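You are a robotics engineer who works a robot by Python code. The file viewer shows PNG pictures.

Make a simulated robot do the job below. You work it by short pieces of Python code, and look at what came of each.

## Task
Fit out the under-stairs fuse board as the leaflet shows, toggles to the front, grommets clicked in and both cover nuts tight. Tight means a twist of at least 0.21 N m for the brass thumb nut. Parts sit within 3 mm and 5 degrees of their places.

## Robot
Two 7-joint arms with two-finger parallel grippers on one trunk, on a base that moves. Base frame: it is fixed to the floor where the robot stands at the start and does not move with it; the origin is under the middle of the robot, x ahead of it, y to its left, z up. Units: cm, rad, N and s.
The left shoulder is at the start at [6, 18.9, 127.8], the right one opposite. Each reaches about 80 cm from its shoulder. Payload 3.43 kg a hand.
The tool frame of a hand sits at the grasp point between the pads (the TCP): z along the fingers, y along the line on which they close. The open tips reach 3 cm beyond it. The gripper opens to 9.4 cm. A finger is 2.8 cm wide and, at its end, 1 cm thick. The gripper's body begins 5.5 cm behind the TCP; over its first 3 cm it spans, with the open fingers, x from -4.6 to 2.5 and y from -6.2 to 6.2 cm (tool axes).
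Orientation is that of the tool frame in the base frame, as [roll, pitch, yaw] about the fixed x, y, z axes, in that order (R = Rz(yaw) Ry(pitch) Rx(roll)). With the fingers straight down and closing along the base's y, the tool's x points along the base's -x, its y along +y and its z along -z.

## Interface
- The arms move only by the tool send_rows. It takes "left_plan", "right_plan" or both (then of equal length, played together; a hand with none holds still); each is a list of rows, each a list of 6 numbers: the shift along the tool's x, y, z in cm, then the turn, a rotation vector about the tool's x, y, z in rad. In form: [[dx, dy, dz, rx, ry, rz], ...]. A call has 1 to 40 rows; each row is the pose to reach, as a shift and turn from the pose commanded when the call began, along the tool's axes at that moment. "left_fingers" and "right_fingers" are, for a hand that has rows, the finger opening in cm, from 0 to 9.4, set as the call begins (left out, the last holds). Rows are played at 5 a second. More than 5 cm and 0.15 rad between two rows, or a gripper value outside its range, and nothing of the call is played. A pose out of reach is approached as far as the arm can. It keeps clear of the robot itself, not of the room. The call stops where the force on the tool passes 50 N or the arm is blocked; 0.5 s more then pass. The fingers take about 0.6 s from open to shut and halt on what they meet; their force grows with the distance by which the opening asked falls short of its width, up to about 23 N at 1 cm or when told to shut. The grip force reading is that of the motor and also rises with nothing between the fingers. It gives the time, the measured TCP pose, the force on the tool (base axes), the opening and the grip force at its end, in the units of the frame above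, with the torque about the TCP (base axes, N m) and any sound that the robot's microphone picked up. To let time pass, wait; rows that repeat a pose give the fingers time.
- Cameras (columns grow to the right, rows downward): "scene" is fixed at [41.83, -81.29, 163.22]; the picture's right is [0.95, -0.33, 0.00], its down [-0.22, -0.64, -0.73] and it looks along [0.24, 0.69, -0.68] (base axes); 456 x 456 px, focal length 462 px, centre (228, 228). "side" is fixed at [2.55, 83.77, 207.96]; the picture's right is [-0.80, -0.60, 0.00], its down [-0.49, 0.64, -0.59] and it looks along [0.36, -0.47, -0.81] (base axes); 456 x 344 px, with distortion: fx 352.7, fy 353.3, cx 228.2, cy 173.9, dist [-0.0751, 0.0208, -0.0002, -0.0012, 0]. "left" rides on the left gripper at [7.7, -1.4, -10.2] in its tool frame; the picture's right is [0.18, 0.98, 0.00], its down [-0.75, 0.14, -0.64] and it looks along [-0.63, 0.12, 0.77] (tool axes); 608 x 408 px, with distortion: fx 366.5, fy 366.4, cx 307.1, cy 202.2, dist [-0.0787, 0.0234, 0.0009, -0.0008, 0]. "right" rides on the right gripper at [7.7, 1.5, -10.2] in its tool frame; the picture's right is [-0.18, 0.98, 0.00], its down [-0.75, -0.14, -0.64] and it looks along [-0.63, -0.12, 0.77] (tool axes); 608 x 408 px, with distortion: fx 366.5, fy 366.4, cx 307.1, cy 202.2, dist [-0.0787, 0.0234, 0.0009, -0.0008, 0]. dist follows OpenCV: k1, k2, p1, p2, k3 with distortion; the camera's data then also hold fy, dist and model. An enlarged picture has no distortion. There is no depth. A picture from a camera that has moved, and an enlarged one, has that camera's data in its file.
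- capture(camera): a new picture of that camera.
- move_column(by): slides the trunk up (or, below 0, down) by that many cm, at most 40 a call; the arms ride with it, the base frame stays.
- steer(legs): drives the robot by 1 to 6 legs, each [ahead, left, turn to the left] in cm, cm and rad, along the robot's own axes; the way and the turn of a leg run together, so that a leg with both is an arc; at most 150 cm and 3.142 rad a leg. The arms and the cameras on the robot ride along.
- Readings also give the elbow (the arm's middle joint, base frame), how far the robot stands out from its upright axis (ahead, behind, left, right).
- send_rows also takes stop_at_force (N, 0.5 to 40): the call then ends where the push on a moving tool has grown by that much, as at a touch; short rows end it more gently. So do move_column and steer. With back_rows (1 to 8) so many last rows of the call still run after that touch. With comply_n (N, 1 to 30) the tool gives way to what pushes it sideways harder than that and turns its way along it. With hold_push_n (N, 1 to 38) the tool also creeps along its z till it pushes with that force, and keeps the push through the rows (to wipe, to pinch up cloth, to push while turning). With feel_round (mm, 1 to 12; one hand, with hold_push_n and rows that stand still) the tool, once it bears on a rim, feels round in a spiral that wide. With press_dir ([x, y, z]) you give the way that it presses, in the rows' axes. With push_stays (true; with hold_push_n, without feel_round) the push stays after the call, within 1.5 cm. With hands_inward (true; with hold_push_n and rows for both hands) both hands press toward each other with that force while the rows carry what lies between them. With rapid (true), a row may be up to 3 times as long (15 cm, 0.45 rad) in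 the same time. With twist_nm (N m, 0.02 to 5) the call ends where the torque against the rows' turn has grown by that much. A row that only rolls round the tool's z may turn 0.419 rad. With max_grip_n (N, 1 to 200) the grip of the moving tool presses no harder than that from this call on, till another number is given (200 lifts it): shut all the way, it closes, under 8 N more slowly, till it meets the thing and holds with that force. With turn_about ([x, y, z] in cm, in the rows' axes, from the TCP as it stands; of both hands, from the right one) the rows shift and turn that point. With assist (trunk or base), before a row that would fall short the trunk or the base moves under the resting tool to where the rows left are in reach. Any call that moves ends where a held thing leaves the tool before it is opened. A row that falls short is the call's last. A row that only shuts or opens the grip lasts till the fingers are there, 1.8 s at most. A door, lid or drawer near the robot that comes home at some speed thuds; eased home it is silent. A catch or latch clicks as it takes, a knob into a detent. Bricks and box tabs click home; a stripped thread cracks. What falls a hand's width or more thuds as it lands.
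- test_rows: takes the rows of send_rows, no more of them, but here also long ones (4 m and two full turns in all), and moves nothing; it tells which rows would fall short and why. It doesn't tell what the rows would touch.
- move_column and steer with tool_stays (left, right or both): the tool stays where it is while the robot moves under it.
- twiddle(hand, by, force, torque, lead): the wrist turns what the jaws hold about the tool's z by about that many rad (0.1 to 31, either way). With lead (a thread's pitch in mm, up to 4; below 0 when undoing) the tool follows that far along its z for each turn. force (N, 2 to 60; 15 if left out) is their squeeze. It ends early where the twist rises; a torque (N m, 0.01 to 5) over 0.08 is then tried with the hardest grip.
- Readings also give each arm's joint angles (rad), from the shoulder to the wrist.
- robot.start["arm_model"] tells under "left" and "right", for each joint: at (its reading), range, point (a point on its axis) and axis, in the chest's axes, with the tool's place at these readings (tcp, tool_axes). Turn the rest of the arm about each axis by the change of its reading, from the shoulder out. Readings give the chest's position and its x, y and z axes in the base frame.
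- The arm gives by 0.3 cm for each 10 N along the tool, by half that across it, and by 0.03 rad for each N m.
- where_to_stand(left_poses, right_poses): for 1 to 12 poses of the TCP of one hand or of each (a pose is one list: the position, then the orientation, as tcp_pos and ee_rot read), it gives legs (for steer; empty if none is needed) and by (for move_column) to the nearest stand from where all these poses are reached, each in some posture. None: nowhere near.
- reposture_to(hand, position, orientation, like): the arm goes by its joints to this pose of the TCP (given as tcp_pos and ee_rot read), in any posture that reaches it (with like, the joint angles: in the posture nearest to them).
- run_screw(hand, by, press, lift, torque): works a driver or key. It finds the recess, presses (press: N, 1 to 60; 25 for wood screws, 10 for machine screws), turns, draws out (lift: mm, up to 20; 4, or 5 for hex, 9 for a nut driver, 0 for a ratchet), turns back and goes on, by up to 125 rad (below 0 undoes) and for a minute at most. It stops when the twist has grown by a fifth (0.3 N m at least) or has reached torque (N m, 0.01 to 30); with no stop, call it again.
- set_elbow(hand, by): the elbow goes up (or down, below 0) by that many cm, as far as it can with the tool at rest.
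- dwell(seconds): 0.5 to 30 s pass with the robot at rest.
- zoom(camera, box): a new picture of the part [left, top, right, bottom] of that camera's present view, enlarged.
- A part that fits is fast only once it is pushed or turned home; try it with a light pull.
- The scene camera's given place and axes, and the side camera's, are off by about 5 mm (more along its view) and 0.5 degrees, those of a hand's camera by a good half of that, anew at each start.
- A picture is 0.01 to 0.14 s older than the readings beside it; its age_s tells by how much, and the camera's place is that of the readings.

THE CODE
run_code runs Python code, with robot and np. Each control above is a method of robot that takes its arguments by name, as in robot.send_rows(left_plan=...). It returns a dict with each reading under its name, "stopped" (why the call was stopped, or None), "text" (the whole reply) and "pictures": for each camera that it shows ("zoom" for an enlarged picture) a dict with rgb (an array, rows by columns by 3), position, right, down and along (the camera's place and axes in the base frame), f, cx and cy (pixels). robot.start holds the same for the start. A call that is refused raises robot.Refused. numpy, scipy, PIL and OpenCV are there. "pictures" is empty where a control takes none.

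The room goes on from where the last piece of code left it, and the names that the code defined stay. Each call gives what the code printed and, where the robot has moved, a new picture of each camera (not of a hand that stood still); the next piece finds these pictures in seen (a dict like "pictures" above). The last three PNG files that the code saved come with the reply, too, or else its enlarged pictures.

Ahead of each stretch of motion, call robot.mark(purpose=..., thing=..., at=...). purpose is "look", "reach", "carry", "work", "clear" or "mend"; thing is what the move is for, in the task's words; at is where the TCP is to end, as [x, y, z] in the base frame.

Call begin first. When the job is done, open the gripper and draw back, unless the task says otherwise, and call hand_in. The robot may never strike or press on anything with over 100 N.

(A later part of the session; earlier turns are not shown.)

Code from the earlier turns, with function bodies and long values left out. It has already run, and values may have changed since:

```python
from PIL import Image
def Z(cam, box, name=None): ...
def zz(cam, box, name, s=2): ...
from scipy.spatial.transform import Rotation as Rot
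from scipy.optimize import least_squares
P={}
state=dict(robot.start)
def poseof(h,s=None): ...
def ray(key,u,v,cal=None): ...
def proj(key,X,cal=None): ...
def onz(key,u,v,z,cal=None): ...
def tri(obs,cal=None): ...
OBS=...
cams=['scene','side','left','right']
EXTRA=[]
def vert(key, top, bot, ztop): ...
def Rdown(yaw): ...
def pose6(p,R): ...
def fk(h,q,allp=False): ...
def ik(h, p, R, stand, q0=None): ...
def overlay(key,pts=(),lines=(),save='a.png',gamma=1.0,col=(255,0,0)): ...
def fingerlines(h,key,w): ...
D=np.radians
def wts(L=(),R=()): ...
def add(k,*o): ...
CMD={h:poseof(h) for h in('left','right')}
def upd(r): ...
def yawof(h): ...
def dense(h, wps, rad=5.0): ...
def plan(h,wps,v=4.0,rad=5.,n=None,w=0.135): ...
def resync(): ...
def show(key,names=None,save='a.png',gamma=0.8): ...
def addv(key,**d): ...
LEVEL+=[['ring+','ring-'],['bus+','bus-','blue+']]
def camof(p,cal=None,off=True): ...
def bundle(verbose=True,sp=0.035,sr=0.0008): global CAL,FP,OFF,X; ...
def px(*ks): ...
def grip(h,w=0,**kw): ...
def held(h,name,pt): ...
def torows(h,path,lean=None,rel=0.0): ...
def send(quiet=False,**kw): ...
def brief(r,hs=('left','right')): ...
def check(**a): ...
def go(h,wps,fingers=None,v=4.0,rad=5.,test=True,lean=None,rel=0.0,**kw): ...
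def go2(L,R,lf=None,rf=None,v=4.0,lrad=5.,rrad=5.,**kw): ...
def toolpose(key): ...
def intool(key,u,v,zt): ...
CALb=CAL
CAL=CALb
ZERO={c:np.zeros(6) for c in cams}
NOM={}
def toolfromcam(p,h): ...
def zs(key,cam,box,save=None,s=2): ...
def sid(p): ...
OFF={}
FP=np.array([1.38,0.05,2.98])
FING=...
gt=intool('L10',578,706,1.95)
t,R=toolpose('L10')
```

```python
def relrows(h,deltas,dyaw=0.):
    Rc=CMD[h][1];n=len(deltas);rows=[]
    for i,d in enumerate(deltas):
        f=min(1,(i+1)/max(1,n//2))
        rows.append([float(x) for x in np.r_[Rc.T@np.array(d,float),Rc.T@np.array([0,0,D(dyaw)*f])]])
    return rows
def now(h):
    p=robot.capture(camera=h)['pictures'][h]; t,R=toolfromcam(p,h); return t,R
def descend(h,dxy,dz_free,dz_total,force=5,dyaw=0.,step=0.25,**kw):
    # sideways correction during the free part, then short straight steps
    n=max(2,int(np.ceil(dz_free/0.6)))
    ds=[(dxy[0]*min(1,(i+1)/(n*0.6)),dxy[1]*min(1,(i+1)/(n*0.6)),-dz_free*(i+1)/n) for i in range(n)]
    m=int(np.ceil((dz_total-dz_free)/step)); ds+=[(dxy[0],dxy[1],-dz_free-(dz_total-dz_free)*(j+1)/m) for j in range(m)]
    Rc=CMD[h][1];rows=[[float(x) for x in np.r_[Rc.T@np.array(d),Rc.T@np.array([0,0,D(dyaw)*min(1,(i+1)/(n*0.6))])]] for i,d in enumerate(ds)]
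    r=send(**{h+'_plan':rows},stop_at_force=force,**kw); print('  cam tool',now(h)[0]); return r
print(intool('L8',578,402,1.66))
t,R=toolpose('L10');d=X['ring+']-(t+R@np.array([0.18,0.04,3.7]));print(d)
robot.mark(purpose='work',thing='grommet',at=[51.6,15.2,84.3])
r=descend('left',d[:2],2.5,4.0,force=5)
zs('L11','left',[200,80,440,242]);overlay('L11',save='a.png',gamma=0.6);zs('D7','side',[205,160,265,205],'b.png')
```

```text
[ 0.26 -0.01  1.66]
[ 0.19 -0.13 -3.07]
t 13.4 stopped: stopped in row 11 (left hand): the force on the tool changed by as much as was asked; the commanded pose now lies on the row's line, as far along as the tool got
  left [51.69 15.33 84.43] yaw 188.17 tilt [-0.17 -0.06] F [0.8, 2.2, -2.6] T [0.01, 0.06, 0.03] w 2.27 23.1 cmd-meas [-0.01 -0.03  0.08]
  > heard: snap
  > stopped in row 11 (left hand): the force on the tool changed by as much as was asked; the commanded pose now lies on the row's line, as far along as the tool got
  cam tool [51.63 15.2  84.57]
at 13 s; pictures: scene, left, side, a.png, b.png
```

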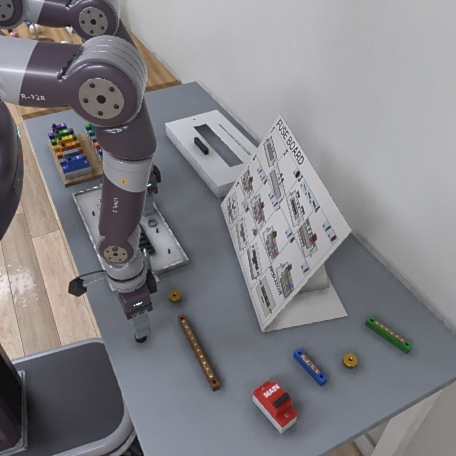

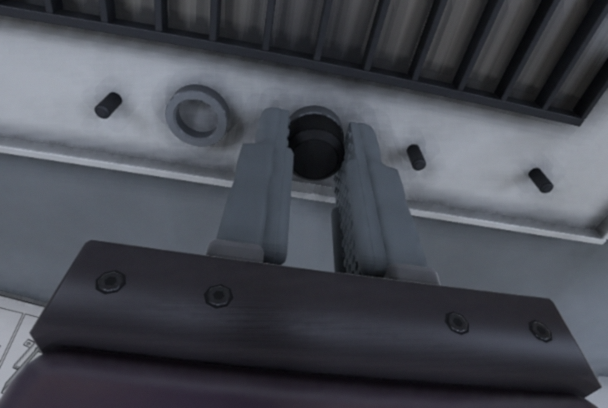

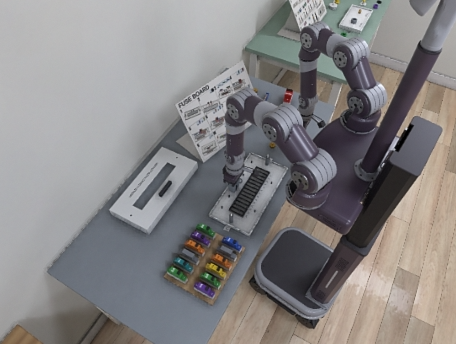

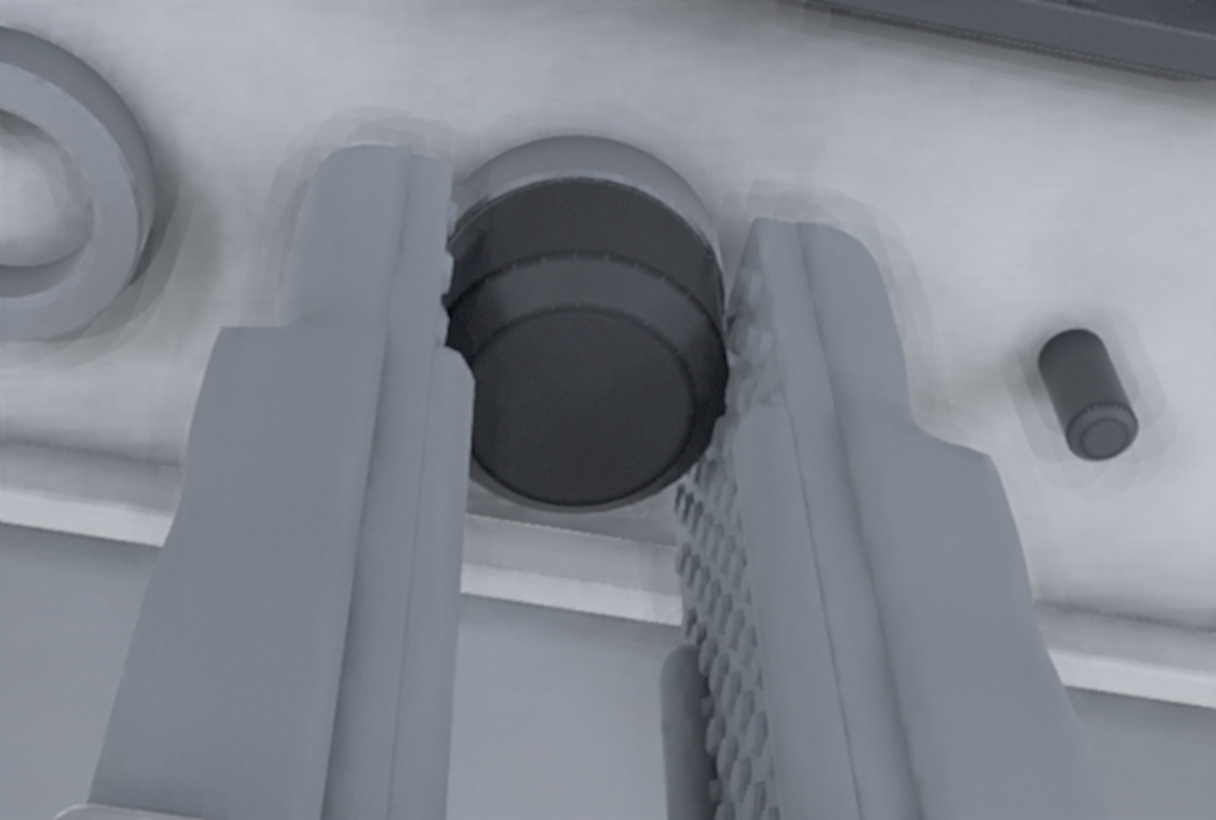

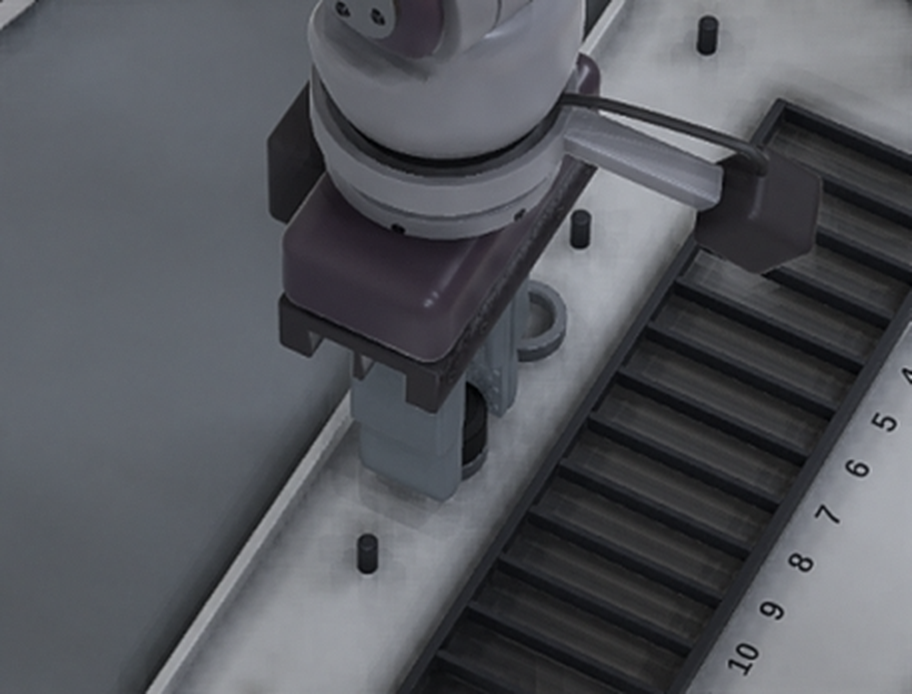

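```python
def nudge(h,*ds,**kw):
    Rc=CMD[h][1]; r=send(**{h+'_plan':[[float(x) for x in np.r_[Rc.T@np.array(d,float),0,0,0]] for d in ds]},**kw); return r
nudge('left',(0,0,-0.2),(0,0,-0.4));print(now('left')[0])
nudge('left',(0,0,0.25),(0,0,0.5));print(now('left')[0])
```

```text
t 14.3 stopped: None
  left [51.69 15.33 84.43] yaw 188.17 tilt [-0.17 -0.06] F [-2.2, 6.0, 8.8] T [0.11, 0.15, 0.0] w 2.27 23.0 cmd-meas [-0.01 -0.03 -0.32]
[51.64 15.2  84.56]
t 15.1 stopped: None
  left [51.69 15.33 84.43] yaw 188.17 tilt [-0.17 -0.06] F [0.0, 4.5, -6.0] T [0.07, 0.03, 0.02] w 2.27 22.8 cmd-meas [-0.01 -0.03  0.18]
[51.64 15.2  84.56]
at 15 s; pictures: scene, side
```

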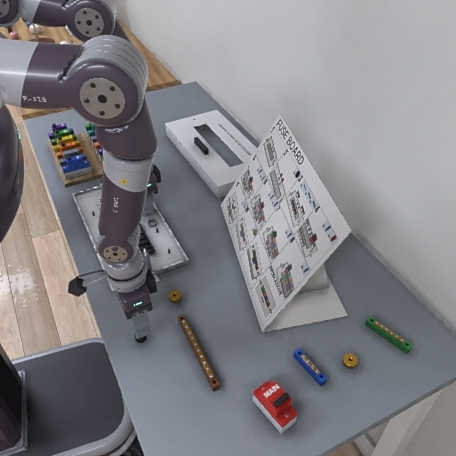

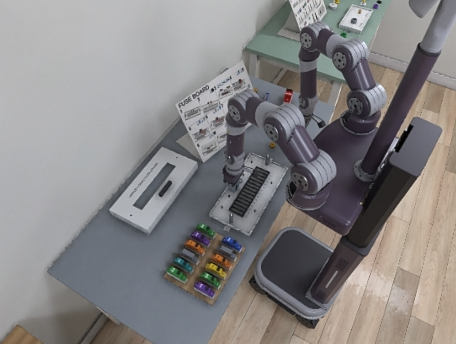

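```python
EST={}
def est(h,r=None):
    p=r['pictures'][h] if r and h in r['pictures'] else robot.capture(camera=h)['pictures'][h]
    t,R=toolfromcam(p,h); tr=np.array(state[h+'_tcp_pos']);Rr=Rot.from_euler('xyz',state[h+'_ee_rot']).as_matrix()
    EST[h]=(0.75*t+0.25*tr,Rot.from_matrix([R,Rr]).mean().as_matrix())
def poseof(h,s=None): return EST[h]
for h in('left','right'): est(h)
def send(quiet=False,**kw):
    r=upd(robot.send_rows(**kw)); hs=[h for h in('left','right') if h+'_plan' in kw]
    for h in hs:
        est(h,r)
        p,R=CMD[h]; rows=np.array(kw[h+'_plan']); last=rows[-1]
        if r['stopped'] or any(k in kw for k in('hold_push_n','comply_n')):
            pm,Rm=poseof(h)
            CMD[h]=(pm.copy(), R@Rot.from_rotvec(last[3:]).as_matrix() if (np.abs(rows[:,3:]).max()<0.04 and 'comply_n' not in kw) else Rm)
        else: CMD[h]=(p+R@last[:3],R@Rot.from_rotvec(last[3:]).as_matrix())
    if not quiet: brief(r,hs)
    return r
def resync():
    for h in('left','right'): est(h);CMD[h]=poseof(h)
CMD['left']=(poseof('left')[0]+[0,0,0.2],CMD['left'][1]);CMD['right']=(toolpose('R5')[0],CMD['right'][1])
robot.mark(purpose='clear',thing='grommet',at=[43,50,100])
r=grip('left',3.6);print(r['pictures'].keys())
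gb=X['gB'];t=poseof('left')[0]
go2([(t[0],t[1],94,188),(43,50,100,98)],[(gb[0],gb[1],83.8,188)],lrad=6)
robot.mark(purpose='reach',thing='grommet',at=[gb[0],gb[1],83.8])
grip('right')
zs('R6','right',[170,80,410,242]);overlay('R6',save='a.png',gamma=0.6)
zs('L12','left',[0,0,608,290]);show('L12',save='b.png')
```

```text
t 16.0 stopped: None
  left [51.64 15.2  84.57] yaw 188.12 tilt [-0.24  0.08] F [-0.4, 0.3, 0.1] T [-0.03, 0.01, -0.02] w 3.64 0.0 cmd-meas [0.01 0.03 0.16]
  > left_mean force: [0.06, 0.31, -0.56]
  > right_mean force: [0.27, -0.16, 0.25]
dict_keys([])
t 20.4 stopped: None
  left [42.99 50.11 99.83] yaw 98.15 tilt [ 0.08 -0.1 ] F [-0.5, 0.5, -0.3] T [0.01, -0.02, -0.02] w 3.64 0.1 cmd-meas [ 0.01 -0.11  0.17]
  right [ 42.33 -23.27  83.89] yaw 187.93 tilt [ 0.06 -0.01] F [0.4, -0.1, -0.4] T [-0.01, -0.01, -0.01] w 4.63 0.1 cmd-meas [ 0.14  0.08 -0.09]
t 21.2 stopped: None
  right [ 42.51 -23.36  83.78] yaw 187.86 tilt [-0.06 -0.22] F [0.0, 0.0, 0.4] T [-0.02, 0.0, 0.0] w 2.26 23.1 cmd-meas [-0.04  0.17  0.02]
  > left_mean force: [0.34, 0.02, -0.08]
  > right_mean force: [0.09, -0.11, -0.32]
L12 {'pinF+': (388, 554), 'pinF-': (391, 680), 'pinB4': (596, 530), 'pinB3': (580, 588), 'pinB2': (554, 683), 'pinB1': (541, 730), 'stud+': (485, 552), 'stud-': (454, 805), 'frF+': (439, 509), 'frB+': (548, 523), 'frB-': (509, 716), 'frF-': (429, 708), 'rimB+': (666, 466), 'rimB-': (568, 752), 'ring-': (561, 652), 'scr-': (465, 740), 'mF1f': (303, 335), 'mF1b': (448, 359), 'mF3f': (282, 153), 'mF3b': (457, 186), 'mF4f': (271, 32), 'mF4b': (462, 72), 'mB1f': (568, 378), 'mB1b': (700, 398), 'mB2f': (583, 303), 'mB2b': (727, 327), 'mB3f': (599, 213), 'mB5b': (840, 13), 'cvF+': (1182, 247), 'cvF-': (829, 703), 'cwB-': (1018, 676), 'cwF-': (958, 669), 'cbF-': (817, 652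), 'gA': (915, 397), 'gB': (379, 810), 'nA': (483, 790), 'bus+': (469, 814), 'scr+': (506, 417), 'ring+': (570, 618), 'cvH-': (960, 701), 'cvB-': (1059, 726)}
at 21 s; pictures: scene, right, left, side, a.png, b.png
```

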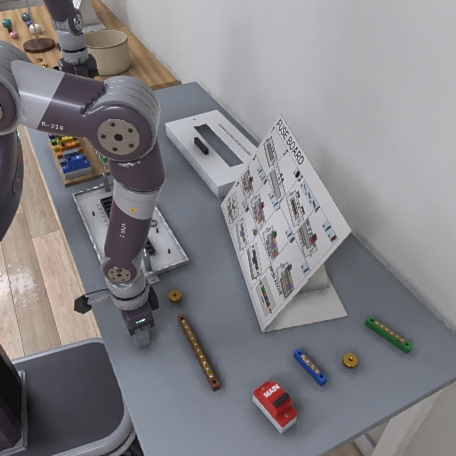

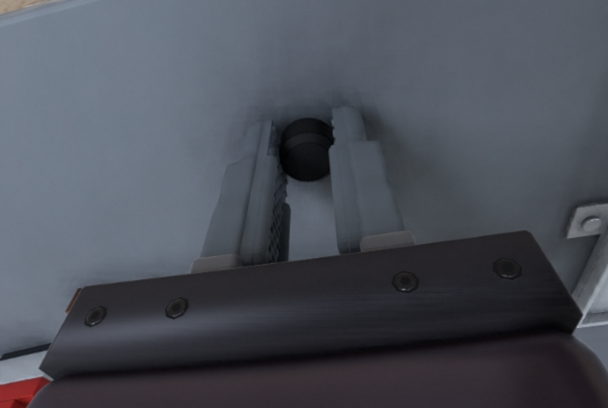

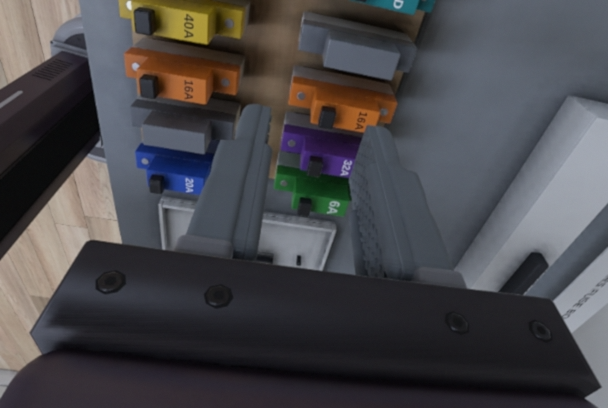

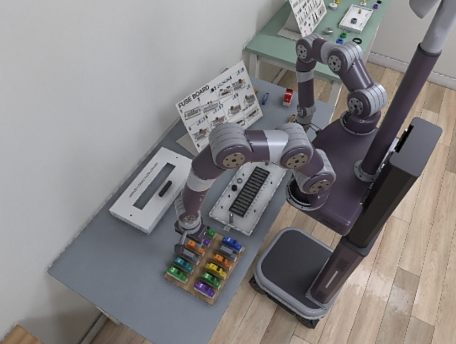

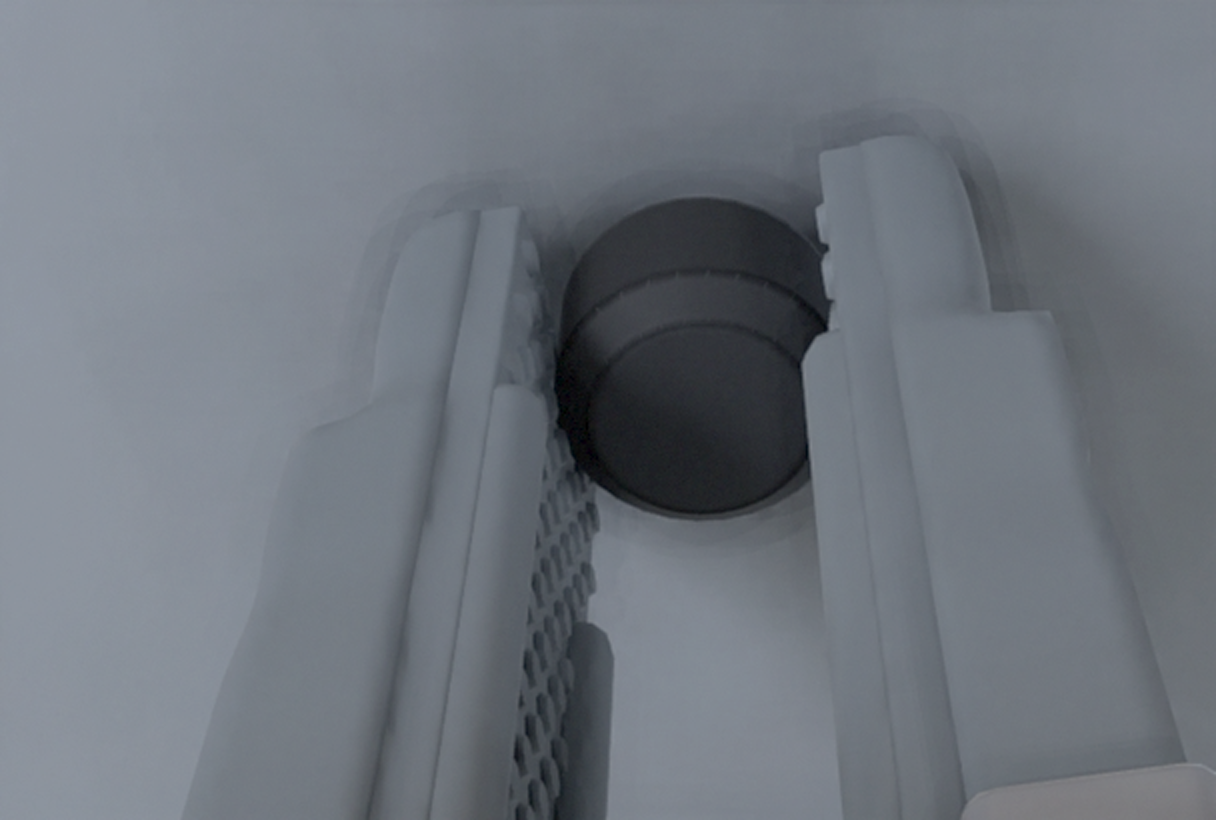

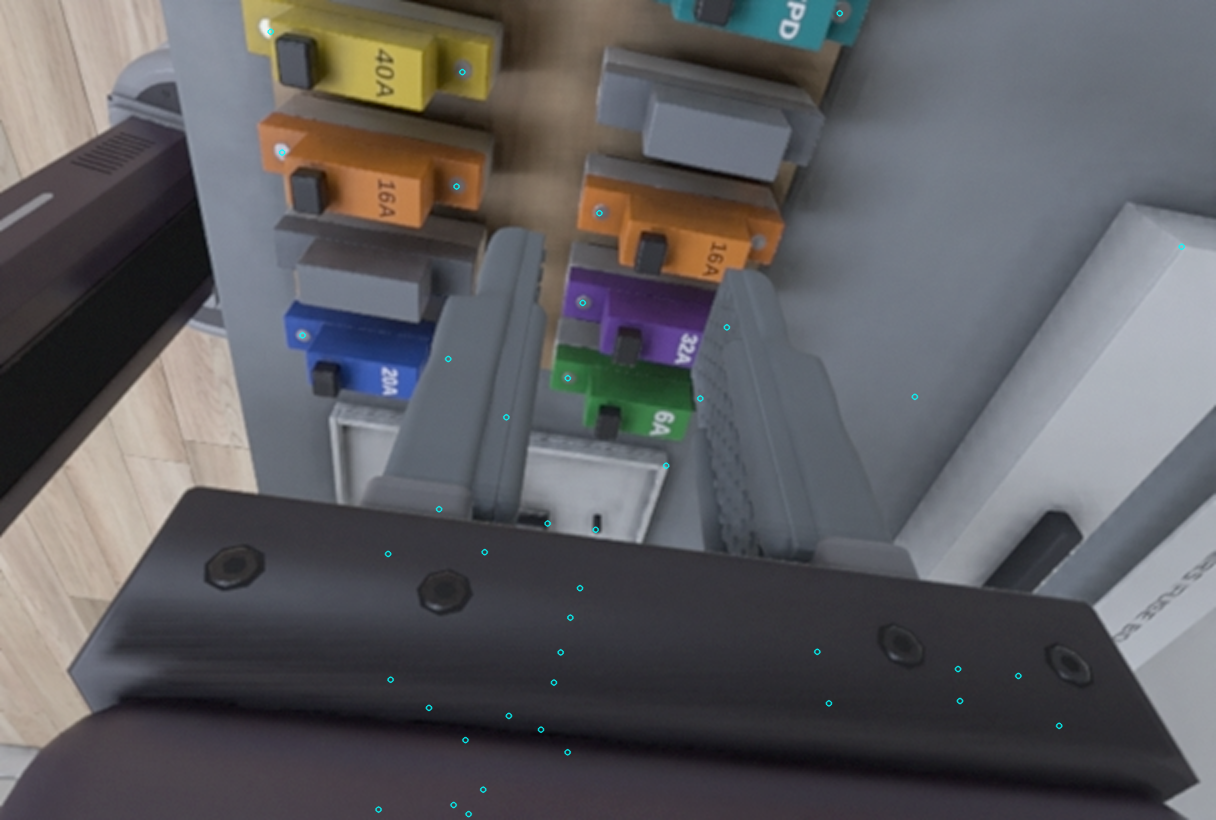

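```python
def est(h,r=None):
    p=robot.capture(camera=h)['pictures'][h]
    t,R=toolfromcam(p,h); tr=np.array(state[h+'_tcp_pos']);Rr=Rot.from_euler('xyz',state[h+'_ee_rot']).as_matrix()
    EST[h]=(0.5*t+0.5*tr,Rot.from_matrix([R,Rr]).mean().as_matrix())
def zs(key,cam,box,save=None,s=2):
    r=robot.zoom(camera=cam,box=box); p=dict(r['pictures']['zoom']); p['cam']=cam; p['s']=s
    if cam in('left','right'): p['read']=(np.array(state[cam+'_tcp_pos']),Rot.from_euler('xyz',state[cam+'_ee_rot']).as_matrix());p['tool']=toolfromcam(p,cam);p['cmd']=CMD[cam]
    P[key]=p
    if save:
        im=Image.fromarray(p['rgb']); im.resize((im.width*s,im.height*s),Image.LANCZOS).save(save)
    return p
def show(key,names=None,save='a.png',gamma=0.8):
    p=P[key];H,W=p['rgb'].shape[:2];o,R=camof(p);out={}
    for k in (names or X):
        if (X[k]-o)@R[:,2]<1: continue
        if 'tool' in p:
            t,Rt=p['tool'];q=Rt.T@(X[k]-t)
            if (7.74-q[0])/(q[2]+10.2)>1.12: continue
        q=proj(key,X[k])
        if 0<q[0]<W*p['s'] and 0<q[1]<H*p['s']: out[k]=q
    overlay(key,pts=[X[k] for k in out],save=save,gamma=gamma); print(key,{k:(int(round(v[0])),int(round(v[1]))) for k,v in out.items()})
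addv('L12',mF1f=(302,335),mF3f=(282,150),mF3b=(457,185),mF4f=(267,28),mF4b=(463,71),mB1f=(568,378),mB2f=(584,302),mB3f=(600,212),mB5b=(842,11),cvF_p=(1180,245))
addv('L11',pinB3=(1105,437))
FING+=[('R6',520,207,1,-1,2.26),('R6',820,152,1,1,2.26)]
rm=X['ring-'];t=poseof('right')[0]
robot.mark(purpose='carry',thing='grommet',at=[rm[0],rm[1],84.5])
go('right',[(t[0],t[1],94,188),(rm[0],rm[1],94,188),(rm[0],rm[1],88,188)],rad=[6,4])
zs('R7','right',[0,0,608,280]);show('R7',save='a.png')
zs('R8','right',[170,20,410,182]);show('R8',save='b.png',gamma=0.6)
```

```text
t 24.4 stopped: None
  right [52.16 10.28 88.07] yaw 187.85 tilt [-0.07 -0.13] F [-0.3, 0.0, 0.2] T [0.02, -0.05, -0.01] w 2.26 22.9 cmd-meas [-0.04  0.12 -0.07]
R7 {'pinB3': (991, 169), 'pinB2': (489, 259), 'pinB1': (209, 310), 'frB-': (198, 196), 'rimB-': (131, 408), 'ring-': (618, 226), 'ring+': (800, 193)}
R8 {'pinB2': (372, 518), 'ring-': (708, 431), 'ring+': (1181, 346)}
at 24 s; pictures: scene, right, side, a.png, b.png
```

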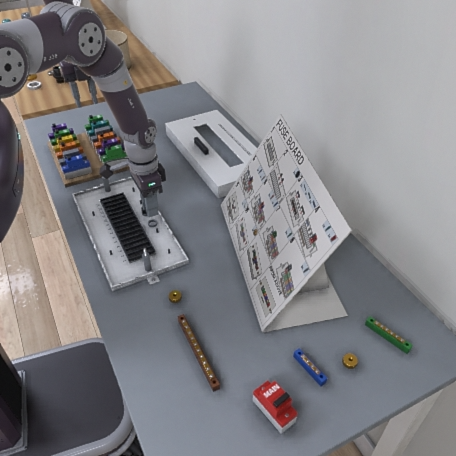

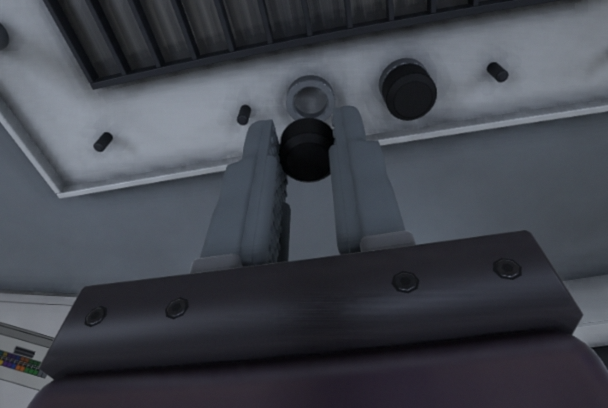

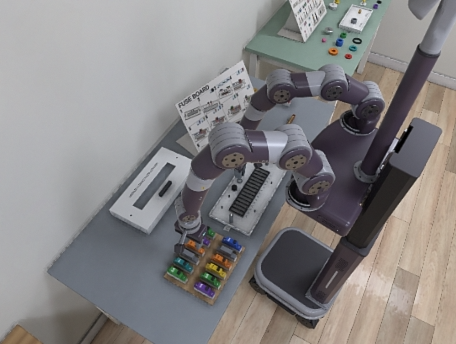

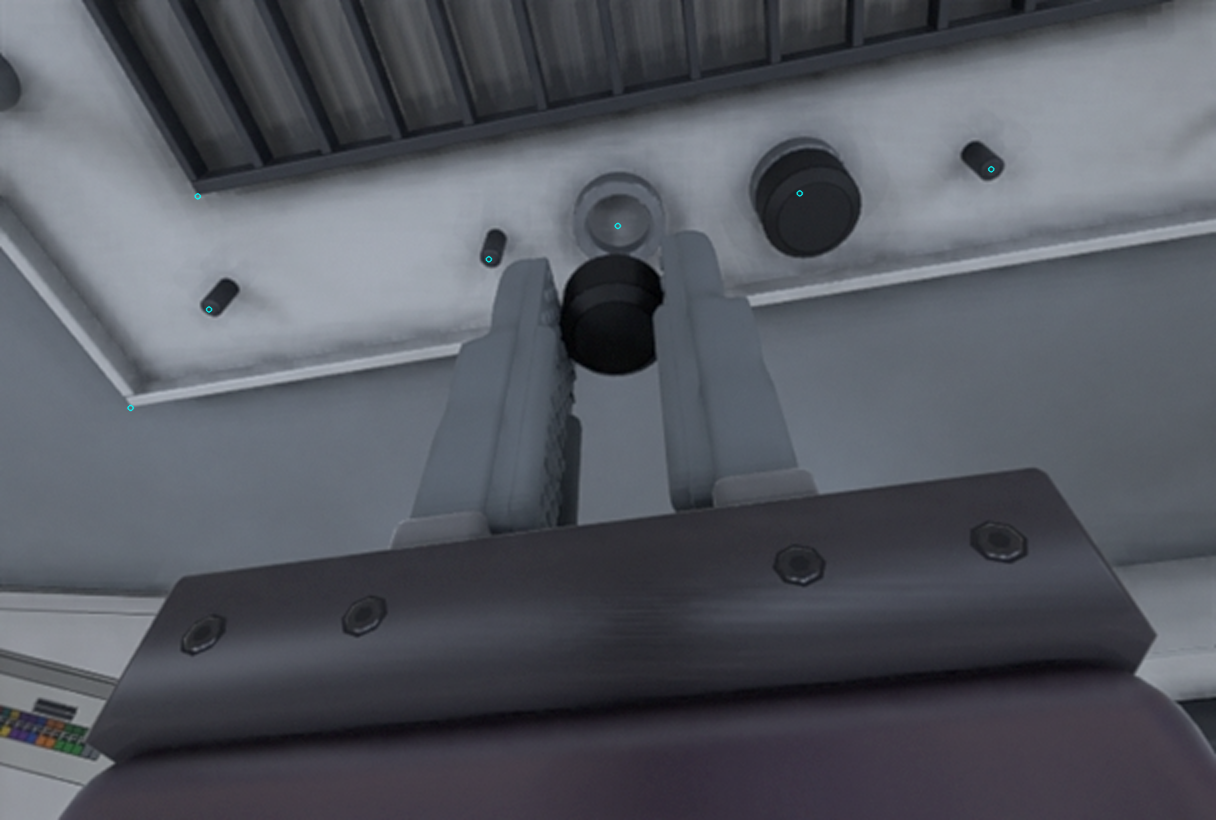

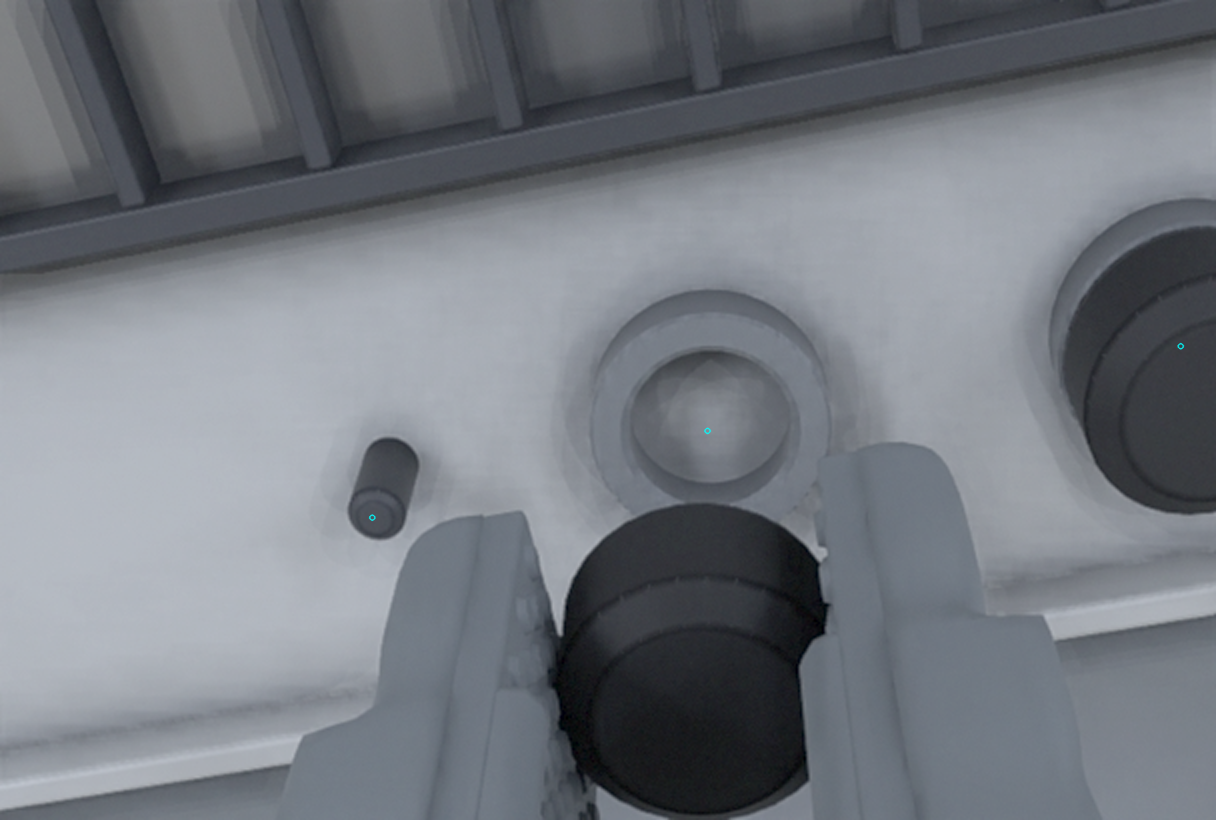

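```python
addv('R8',ring_m=(711,426),pinB2=(376,516));addv('R7',pinB1=(212,307),pinB3=(992,169),frB_m=(199,193),rimB_m=(131,405))
def bundle(verbose=True,sp=0.05,sr=0.0008):
    global CAL,X,FP,OFF
    names=list(OBS); idx={k:i for i,k in enumerate(names)}
    X0=np.array([X[k] if k in X else tri(OBS[k])[0] for k in names])
    keys=sorted({o[0] for k in names for o in OBS[k]}|{f[0] for f in FING})
    by={key:np.array([(idx[k],o[1],o[2]) for k in names for o in OBS[k] if o[0]==key]) for key in keys}
    ks={k:sid(P[k]) for k in keys}
    stops=sorted({s for s in ks.values() if s}); si={s:i for i,s in enumerate(stops)}; n0=27+6*len(stops)
    E0=np.zeros((len(stops),6))
    for k in keys:
        if ks[k]:
            p=P[k];E0[si[ks[k]]]=0.5*np.r_[p['read'][0]-p['tool'][0],Rot.from_matrix(p['read'][1]@p['tool'][1].T).as_rotvec()]
    base={key:camof(P[key],ZERO,False) for key in keys}
    lv=[[idx[k] for k in g if k in idx] for g in LEVEL]
    def res(x):
        C=x[:24].reshape(4,6);cal=dict(zip(cams,C));fp=x[24:27];E=x[27:n0].reshape(-1,6);XX=x[n0:].reshape(-1,3);r=[]
        dR=dict(zip(cams,Rot.from_rotvec(C[:,3:]).as_matrix()));ER=Rot.from_rotvec(E[:,3:]).as_matrix()
        def pr(key,Y,off=True):
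            p=P[key];o,R=base[key];o=o+R@cal[p['cam']][:3];R=R@dR[p['cam']]
            if off and ks[key]:
                i=si[ks[key]];t=p['tool'][0];o=t+ER[i]@(o-t)+E[i,:3];R=ER[i]@R
            q=(Y-o)@R
            return (q[...,:2]/q[...,2:]*p['f']+(p['cx'],p['cy']))*p['s'],q[...,2]
        for key in keys:
            a=by[key]
            if not len(a): continue
            uv,dep=pr(key,XX[a[:,0].astype(int)])
            sig=np.sqrt(1.2**2+(0.015*P[key]['f']*P[key]['s']/dep)**2)
            r.append(((uv-a[:,1:])/sig[:,None]).ravel())
        for key,u,v,sx,sy,w in FING:
            t,R=P[key]['tool'];uv,_=pr(key,t+R@np.array([sx*fp[0],sy*(w/2+fp[1]),fp[2]]),False);r.append((uv-(u,v))/np.array([4,6]))
        r.append((fp-[1.38,0.08,2.98])/[0.04,0.05,0.04]); r.append(((E-E0)/np.array([sp]*3+[sr]*3)).ravel())
        for g in lv:
            z=XX[g,2]; r.append((z-z.mean())/0.012)
        for c in cams:
            s=1.5 if c in('scene','side') else 0.7
            r+=[cal[c][:3]/(np.array([.3,.3,.5])*s),cal[c][3:]/(0.0055*s)]
        if EXTRA:
            dd=dict(zip(names,XX))
            for f in EXTRA: r.append(np.atleast_1d(f(cal,dd)))
        return np.concatenate(r)
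    x0=np.r_[np.concatenate([CAL[c] for c in cams]),FP,np.concatenate([OFF.get(s,E0[i]) for i,s in enumerate(stops)]),X0.ravel()]
    sol=least_squares(res,x0,loss='soft_l1',f_scale=1.5,x_scale='jac',max_nfev=12,ftol=1e-4)
    CAL={c:sol.x[6*i:6*i+6] for i,c in enumerate(cams)};FP=sol.x[24:27];OFF=dict(zip(stops,sol.x[27:n0].reshape(-1,6)));X=dict(zip(names,sol.x[n0:].reshape(-1,3)))
    if verbose:
        print('cost',round(sol.cost,1),len(sol.fun),FP)
        for c in cams: print(c,CAL[c][:3],np.degrees(CAL[c][3:]))
        if verbose>1:
            for i,s in enumerate(stops): print(s[0],np.array(s[1:]),OFF[s][:3],'read-cam',2*E0[i,:3],OFF[s][3:]*1000)
    return sol
sol=bundle(2)
px('gB','ring-','ring+','stud+','stud-','pinF+','pinF-','bus+','bus-','cbF-')
gt=intool('R6',702,418,83.82-X['gB'][2]);print(gt)
t,R=toolpose('R8');d=X['ring-']-(t+R@(gt+[0,0,2]));print('delta',d)
```

```text
cost 109.8 655 [1.39 0.11 2.98]
scene [-0.05  0.15  1.27] [-0.22 -0.18  0.21]
side [-0.05 -0.14 -0.3 ] [-0.09 -0.    0.13]
left [-0.21 -0.13  0.03] [-0.11 -0.07 -0.44]
right [-0.06  0.06 -0.35] [-0.1   0.02  0.19]
left [ 28.47  26.6  127.71] [-0.05  0.07  0.01] read-cam [-0.05  0.2   0.  ] [-0.18  0.27 -0.05]
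left [ 40.4   57.59 110.06] [ 0.03 -0.01 -0.03] read-cam [ 0.03 -0.   -0.05] [ 0.07  0.23 -0.02]
left [ 41.42  29.7  127.77] [ 0.03  0.02 -0.06] read-cam [ 0.02 -0.   -0.16] [ 0.12 -0.58  0.39]
left [44.   12.83 98.19] [ 0.01 -0.04 -0.08] read-cam [ 0.07 -0.02 -0.14] [-0.95 -0.01  0.83]
left [44.22 12.66 94.8 ] [-0.   -0.03 -0.13] read-cam [ 0.06  0.13 -0.14] [-1.27 -0.84  0.72]
left [54.64 39.39 99.41] [ 0.05  0.02 -0.11] read-cam [ 0.11  0.03 -0.16] [-0.02 -0.24  0.06]
right [ 20.16  -5.18 124.99] [-0.03  0.06  0.06] read-cam [-0.05  0.1   0.09] [ 0.31 -0.44  0.88]
right [ 33.16  -2.1  125.  ] [0.06 0.02 0.07] read-cam [0.01 0.01 0.07] [ 0.08 -0.42 -1.15]
right [ 34.67 -22.97  93.97] [-0.01  0.01  0.01] read-cam [-0.02  0.02  0.01] [-0.    0.21 -0.31]
right [ 34.68 -23.04  99.05] [-0.02  0.08 -0.  ] read-cam [-0.05  0.09 -0.01] [-0.21  0.72 -0.37]
right [44.3  10.69 98.23] [0.02 0.01 0.05] read-cam [ 0.01 -0.04  0.09] [-1.54  0.27  0.03]
gB [ 42.43 -23.17  82.13]; ring- [52.11 10.44 81.17]; ring+ [51.46 15.2  81.18]; stud+ [43.15 28.55 87.4 ]; stud- [47.75 -4.73 87.4 ]; pinF+ [38.   19.04 81.78]; pinF- [40.22  3.02 81.78]; bus+ [ 51.54 -21.93  81.86]; bus- [ 53.53 -38.04  81.86]; cbF- [71.92 15.54 80.03]; 
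[-0.08 -0.01  1.69]
delta [-0.14  0.13 -3.21]
at 24 s; pictures: none, as the robot has not moved
```

```python
def descend(h,dxy,dz_free,dz_total,force=5,dyaw=0.,step=0.25,**kw):
    n=max(2,int(np.ceil(dz_free/0.6)))
    ds=[(dxy[0]*min(1,(i+1)/(n*0.6)),dxy[1]*min(1,(i+1)/(n*0.6)),-dz_free*(i+1)/n) for i in range(n)]
    m=int(np.ceil((dz_total-dz_free)/step)); ds+=[(dxy[0],dxy[1],-dz_free-(dz_total-dz_free)*(j+1)/m) for j in range(m)]
    Rc=CMD[h][1];rows=[[float(x) for x in np.r_[Rc.T@np.array(d),Rc.T@np.array([0,0,D(dyaw)*min(1,(i+1)/(n*0.6))])]] for i,d in enumerate(ds)]
    return send(**{h+'_plan':rows},stop_at_force=force,**kw)
robot.mark(purpose='work',thing='grommet',at=[52.05,10.45,84.5])
r=descend('right',(-0.11,0.13),2.7,4.1,force=6)
if 'snap' in r['text']:
    nudge('right',(0,0,-0.2),(0,0,-0.4)); nudge('right',(0,0,0.3),(0,0,0.55))
zs('R9','right',[170,60,460,242]);show('R9',save='a.png',gamma=0.6)
```

```text
t 26.9 stopped: stopped in row 9 (right hand): the force on the tool changed by as much as was asked; the commanded pose now lies on the row's line, as far along as the tool got
  right [52.04 10.55 84.83] yaw 187.86 tilt [ 0.03 -0.28] F [1.0, -1.2, 1.4] T [-0.07, -0.04, 0.03] w 2.26 23.4 cmd-meas [0. 0. 0.]
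  > stopped in row 9 (right hand): the force on the tool changed by as much as was asked; the commanded pose now lies on the row's line, as far along as the tool got
R9 {'pinB2': (257, 447), 'ring-': (579, 363), 'ring+': (1036, 288)}
at 27 s; pictures: scene, right, side, a.png
```

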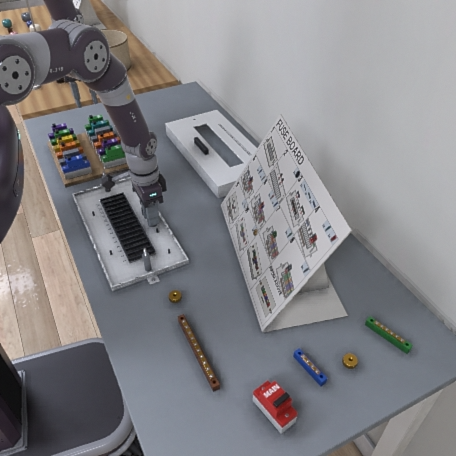

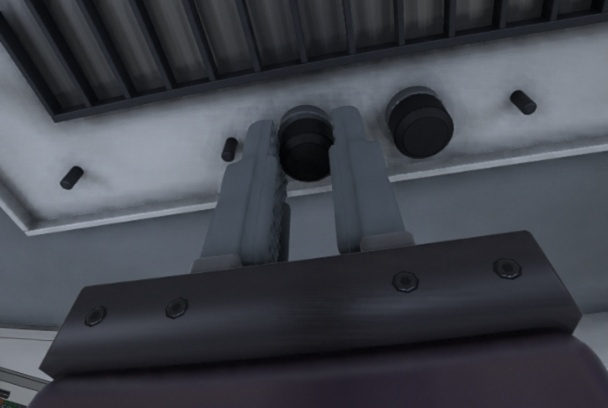

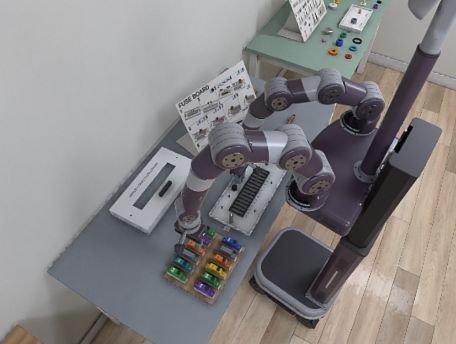

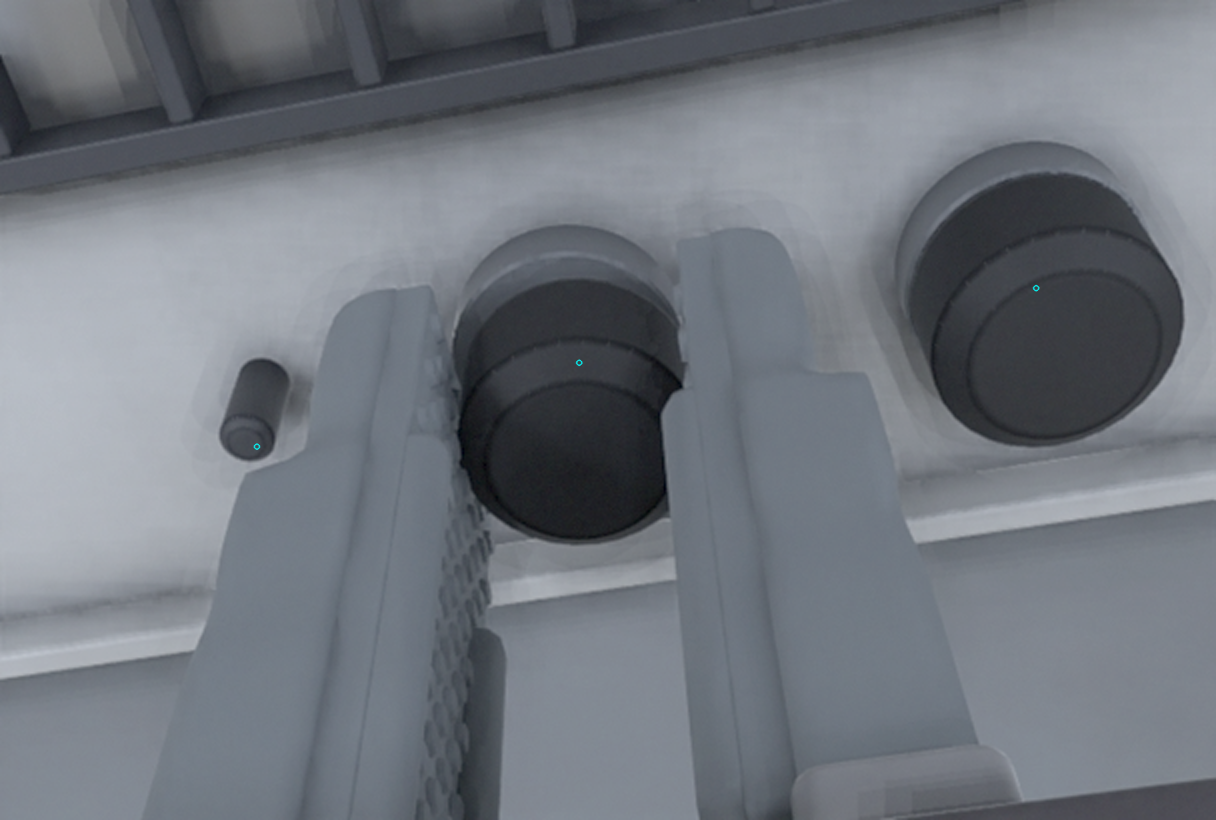

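```python
r=nudge('right',(0.03,-0.08,-0.1),(0.03,-0.08,-0.3),(0.03,-0.08,-0.5),(0.03,-0.08,-0.7),(0.03,-0.08,-0.8),stop_at_force=14)
zs('R10','right',[170,60,460,242]);show('R10',save='a.png',gamma=0.6)
```

```text
t 28.1 stopped: None
  right [52.04 10.39 84.36] yaw 187.87 tilt [ 0.12 -0.14] F [1.9, -3.5, 6.4] T [-0.04, -0.05, 0.02] w 2.26 22.6 cmd-meas [ 0.03  0.08 -0.32]
  > heard: snap
R10 {'pinB2': (265, 470), 'ring-': (595, 383), 'ring+': (1064, 307)}
at 28 s; pictures: scene, right, side, a.png
```

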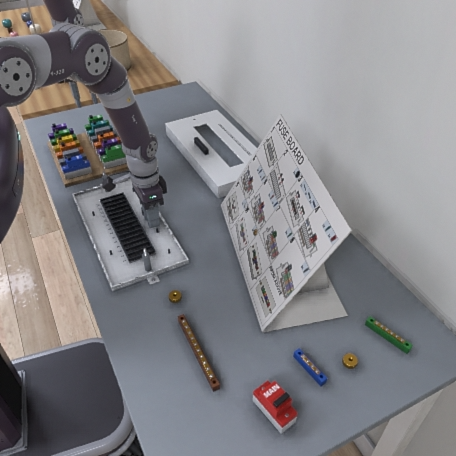

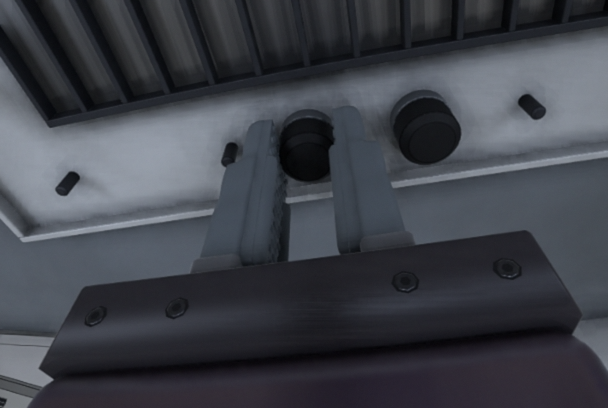

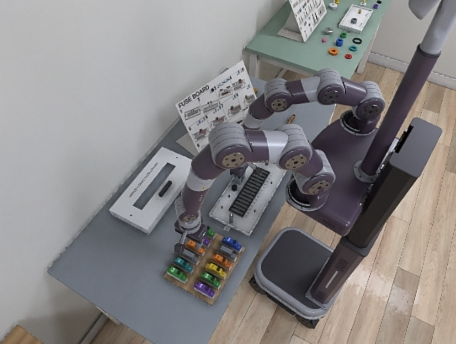

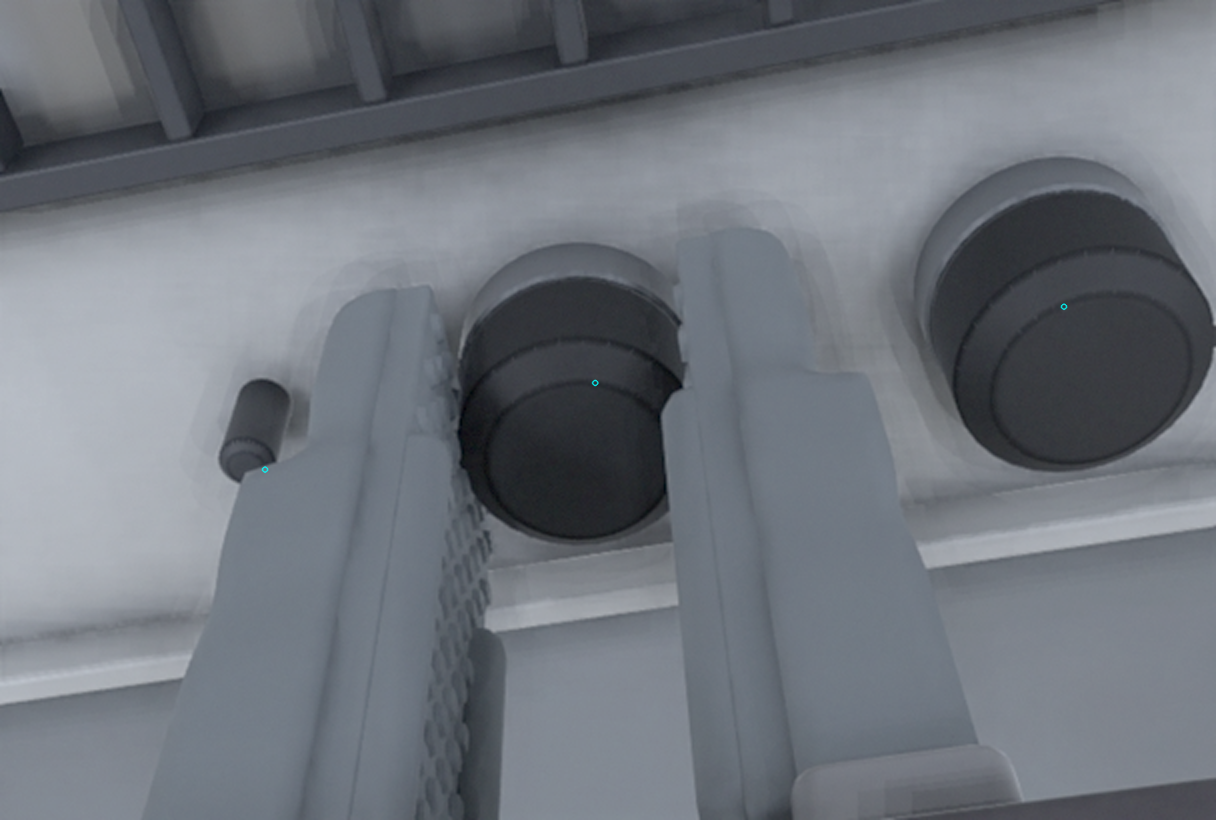

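```python
r=nudge('right',(0,0,0.25),(0,0,0.5))
assert state['right_contact_force'][2]<-3, 'no hold'
robot.mark(purpose='clear',thing='grommet',at=[52.1,10.4,93])
grip('right',3.4)
c=(X['bus+']+X['bus-'])/2;dv=X['bus+']-X['bus-'];yb=np.degrees(np.arctan2(dv[1],dv[0]))+180;print(c,yb)
robot.mark(purpose='reach',thing='brown bar',at=[c[0],c[1],83.6])
t=poseof('right')[0]
go('right',[(t[0],t[1],94,188),(c[0],c[1],94,yb),(c[0],c[1],89,yb)],rad=[5,4])
zs('R11','right',[130,0,480,236]);show('R11',save='a.png');overlay('R11',lines=[[X['bus+'],X['bus-']]],save='a.png',gamma=0.8)
zs('S13','scene',[115,190,191,266],'b.png')
```

```text
t 28.6 stopped: None
  right [52.05 10.39 84.36] yaw 187.88 tilt [ 0.09 -0.14] F [2.3, -0.4, -5.8] T [0.0, -0.07, 0.01] w 2.26 23.0 cmd-meas [0.02 0.08 0.18]
t 30.1 stopped: None
  right [52.18 10.43 84.25] yaw 187.84 tilt [ 0.   -0.22] F [-0.6, -0.1, -0.1] T [-0.02, 0.0, -0.04] w 3.36 0.0 cmd-meas [-0.11  0.04  0.28]
  > left_mean force: [0.22, 0.07, 0.05]
  > right_mean force: [0.22, -0.34, -0.33]
[ 52.53 -29.98  81.86] 277.0429115997378
t 33.9 stopped: None
  right [ 52.27 -30.02  88.94] yaw 277.10 tilt [0.03 0.19] F [0.0, 0.1, -0.2] T [-0.04, 0.0, -0.01] w 3.36 0.0 cmd-meas [0.26 0.04 0.06]
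R11 {'gB': (1174, 696), 'bus+': (679, 759)}
at 34 s; pictures: scene, right, side, a.png, b.png
```

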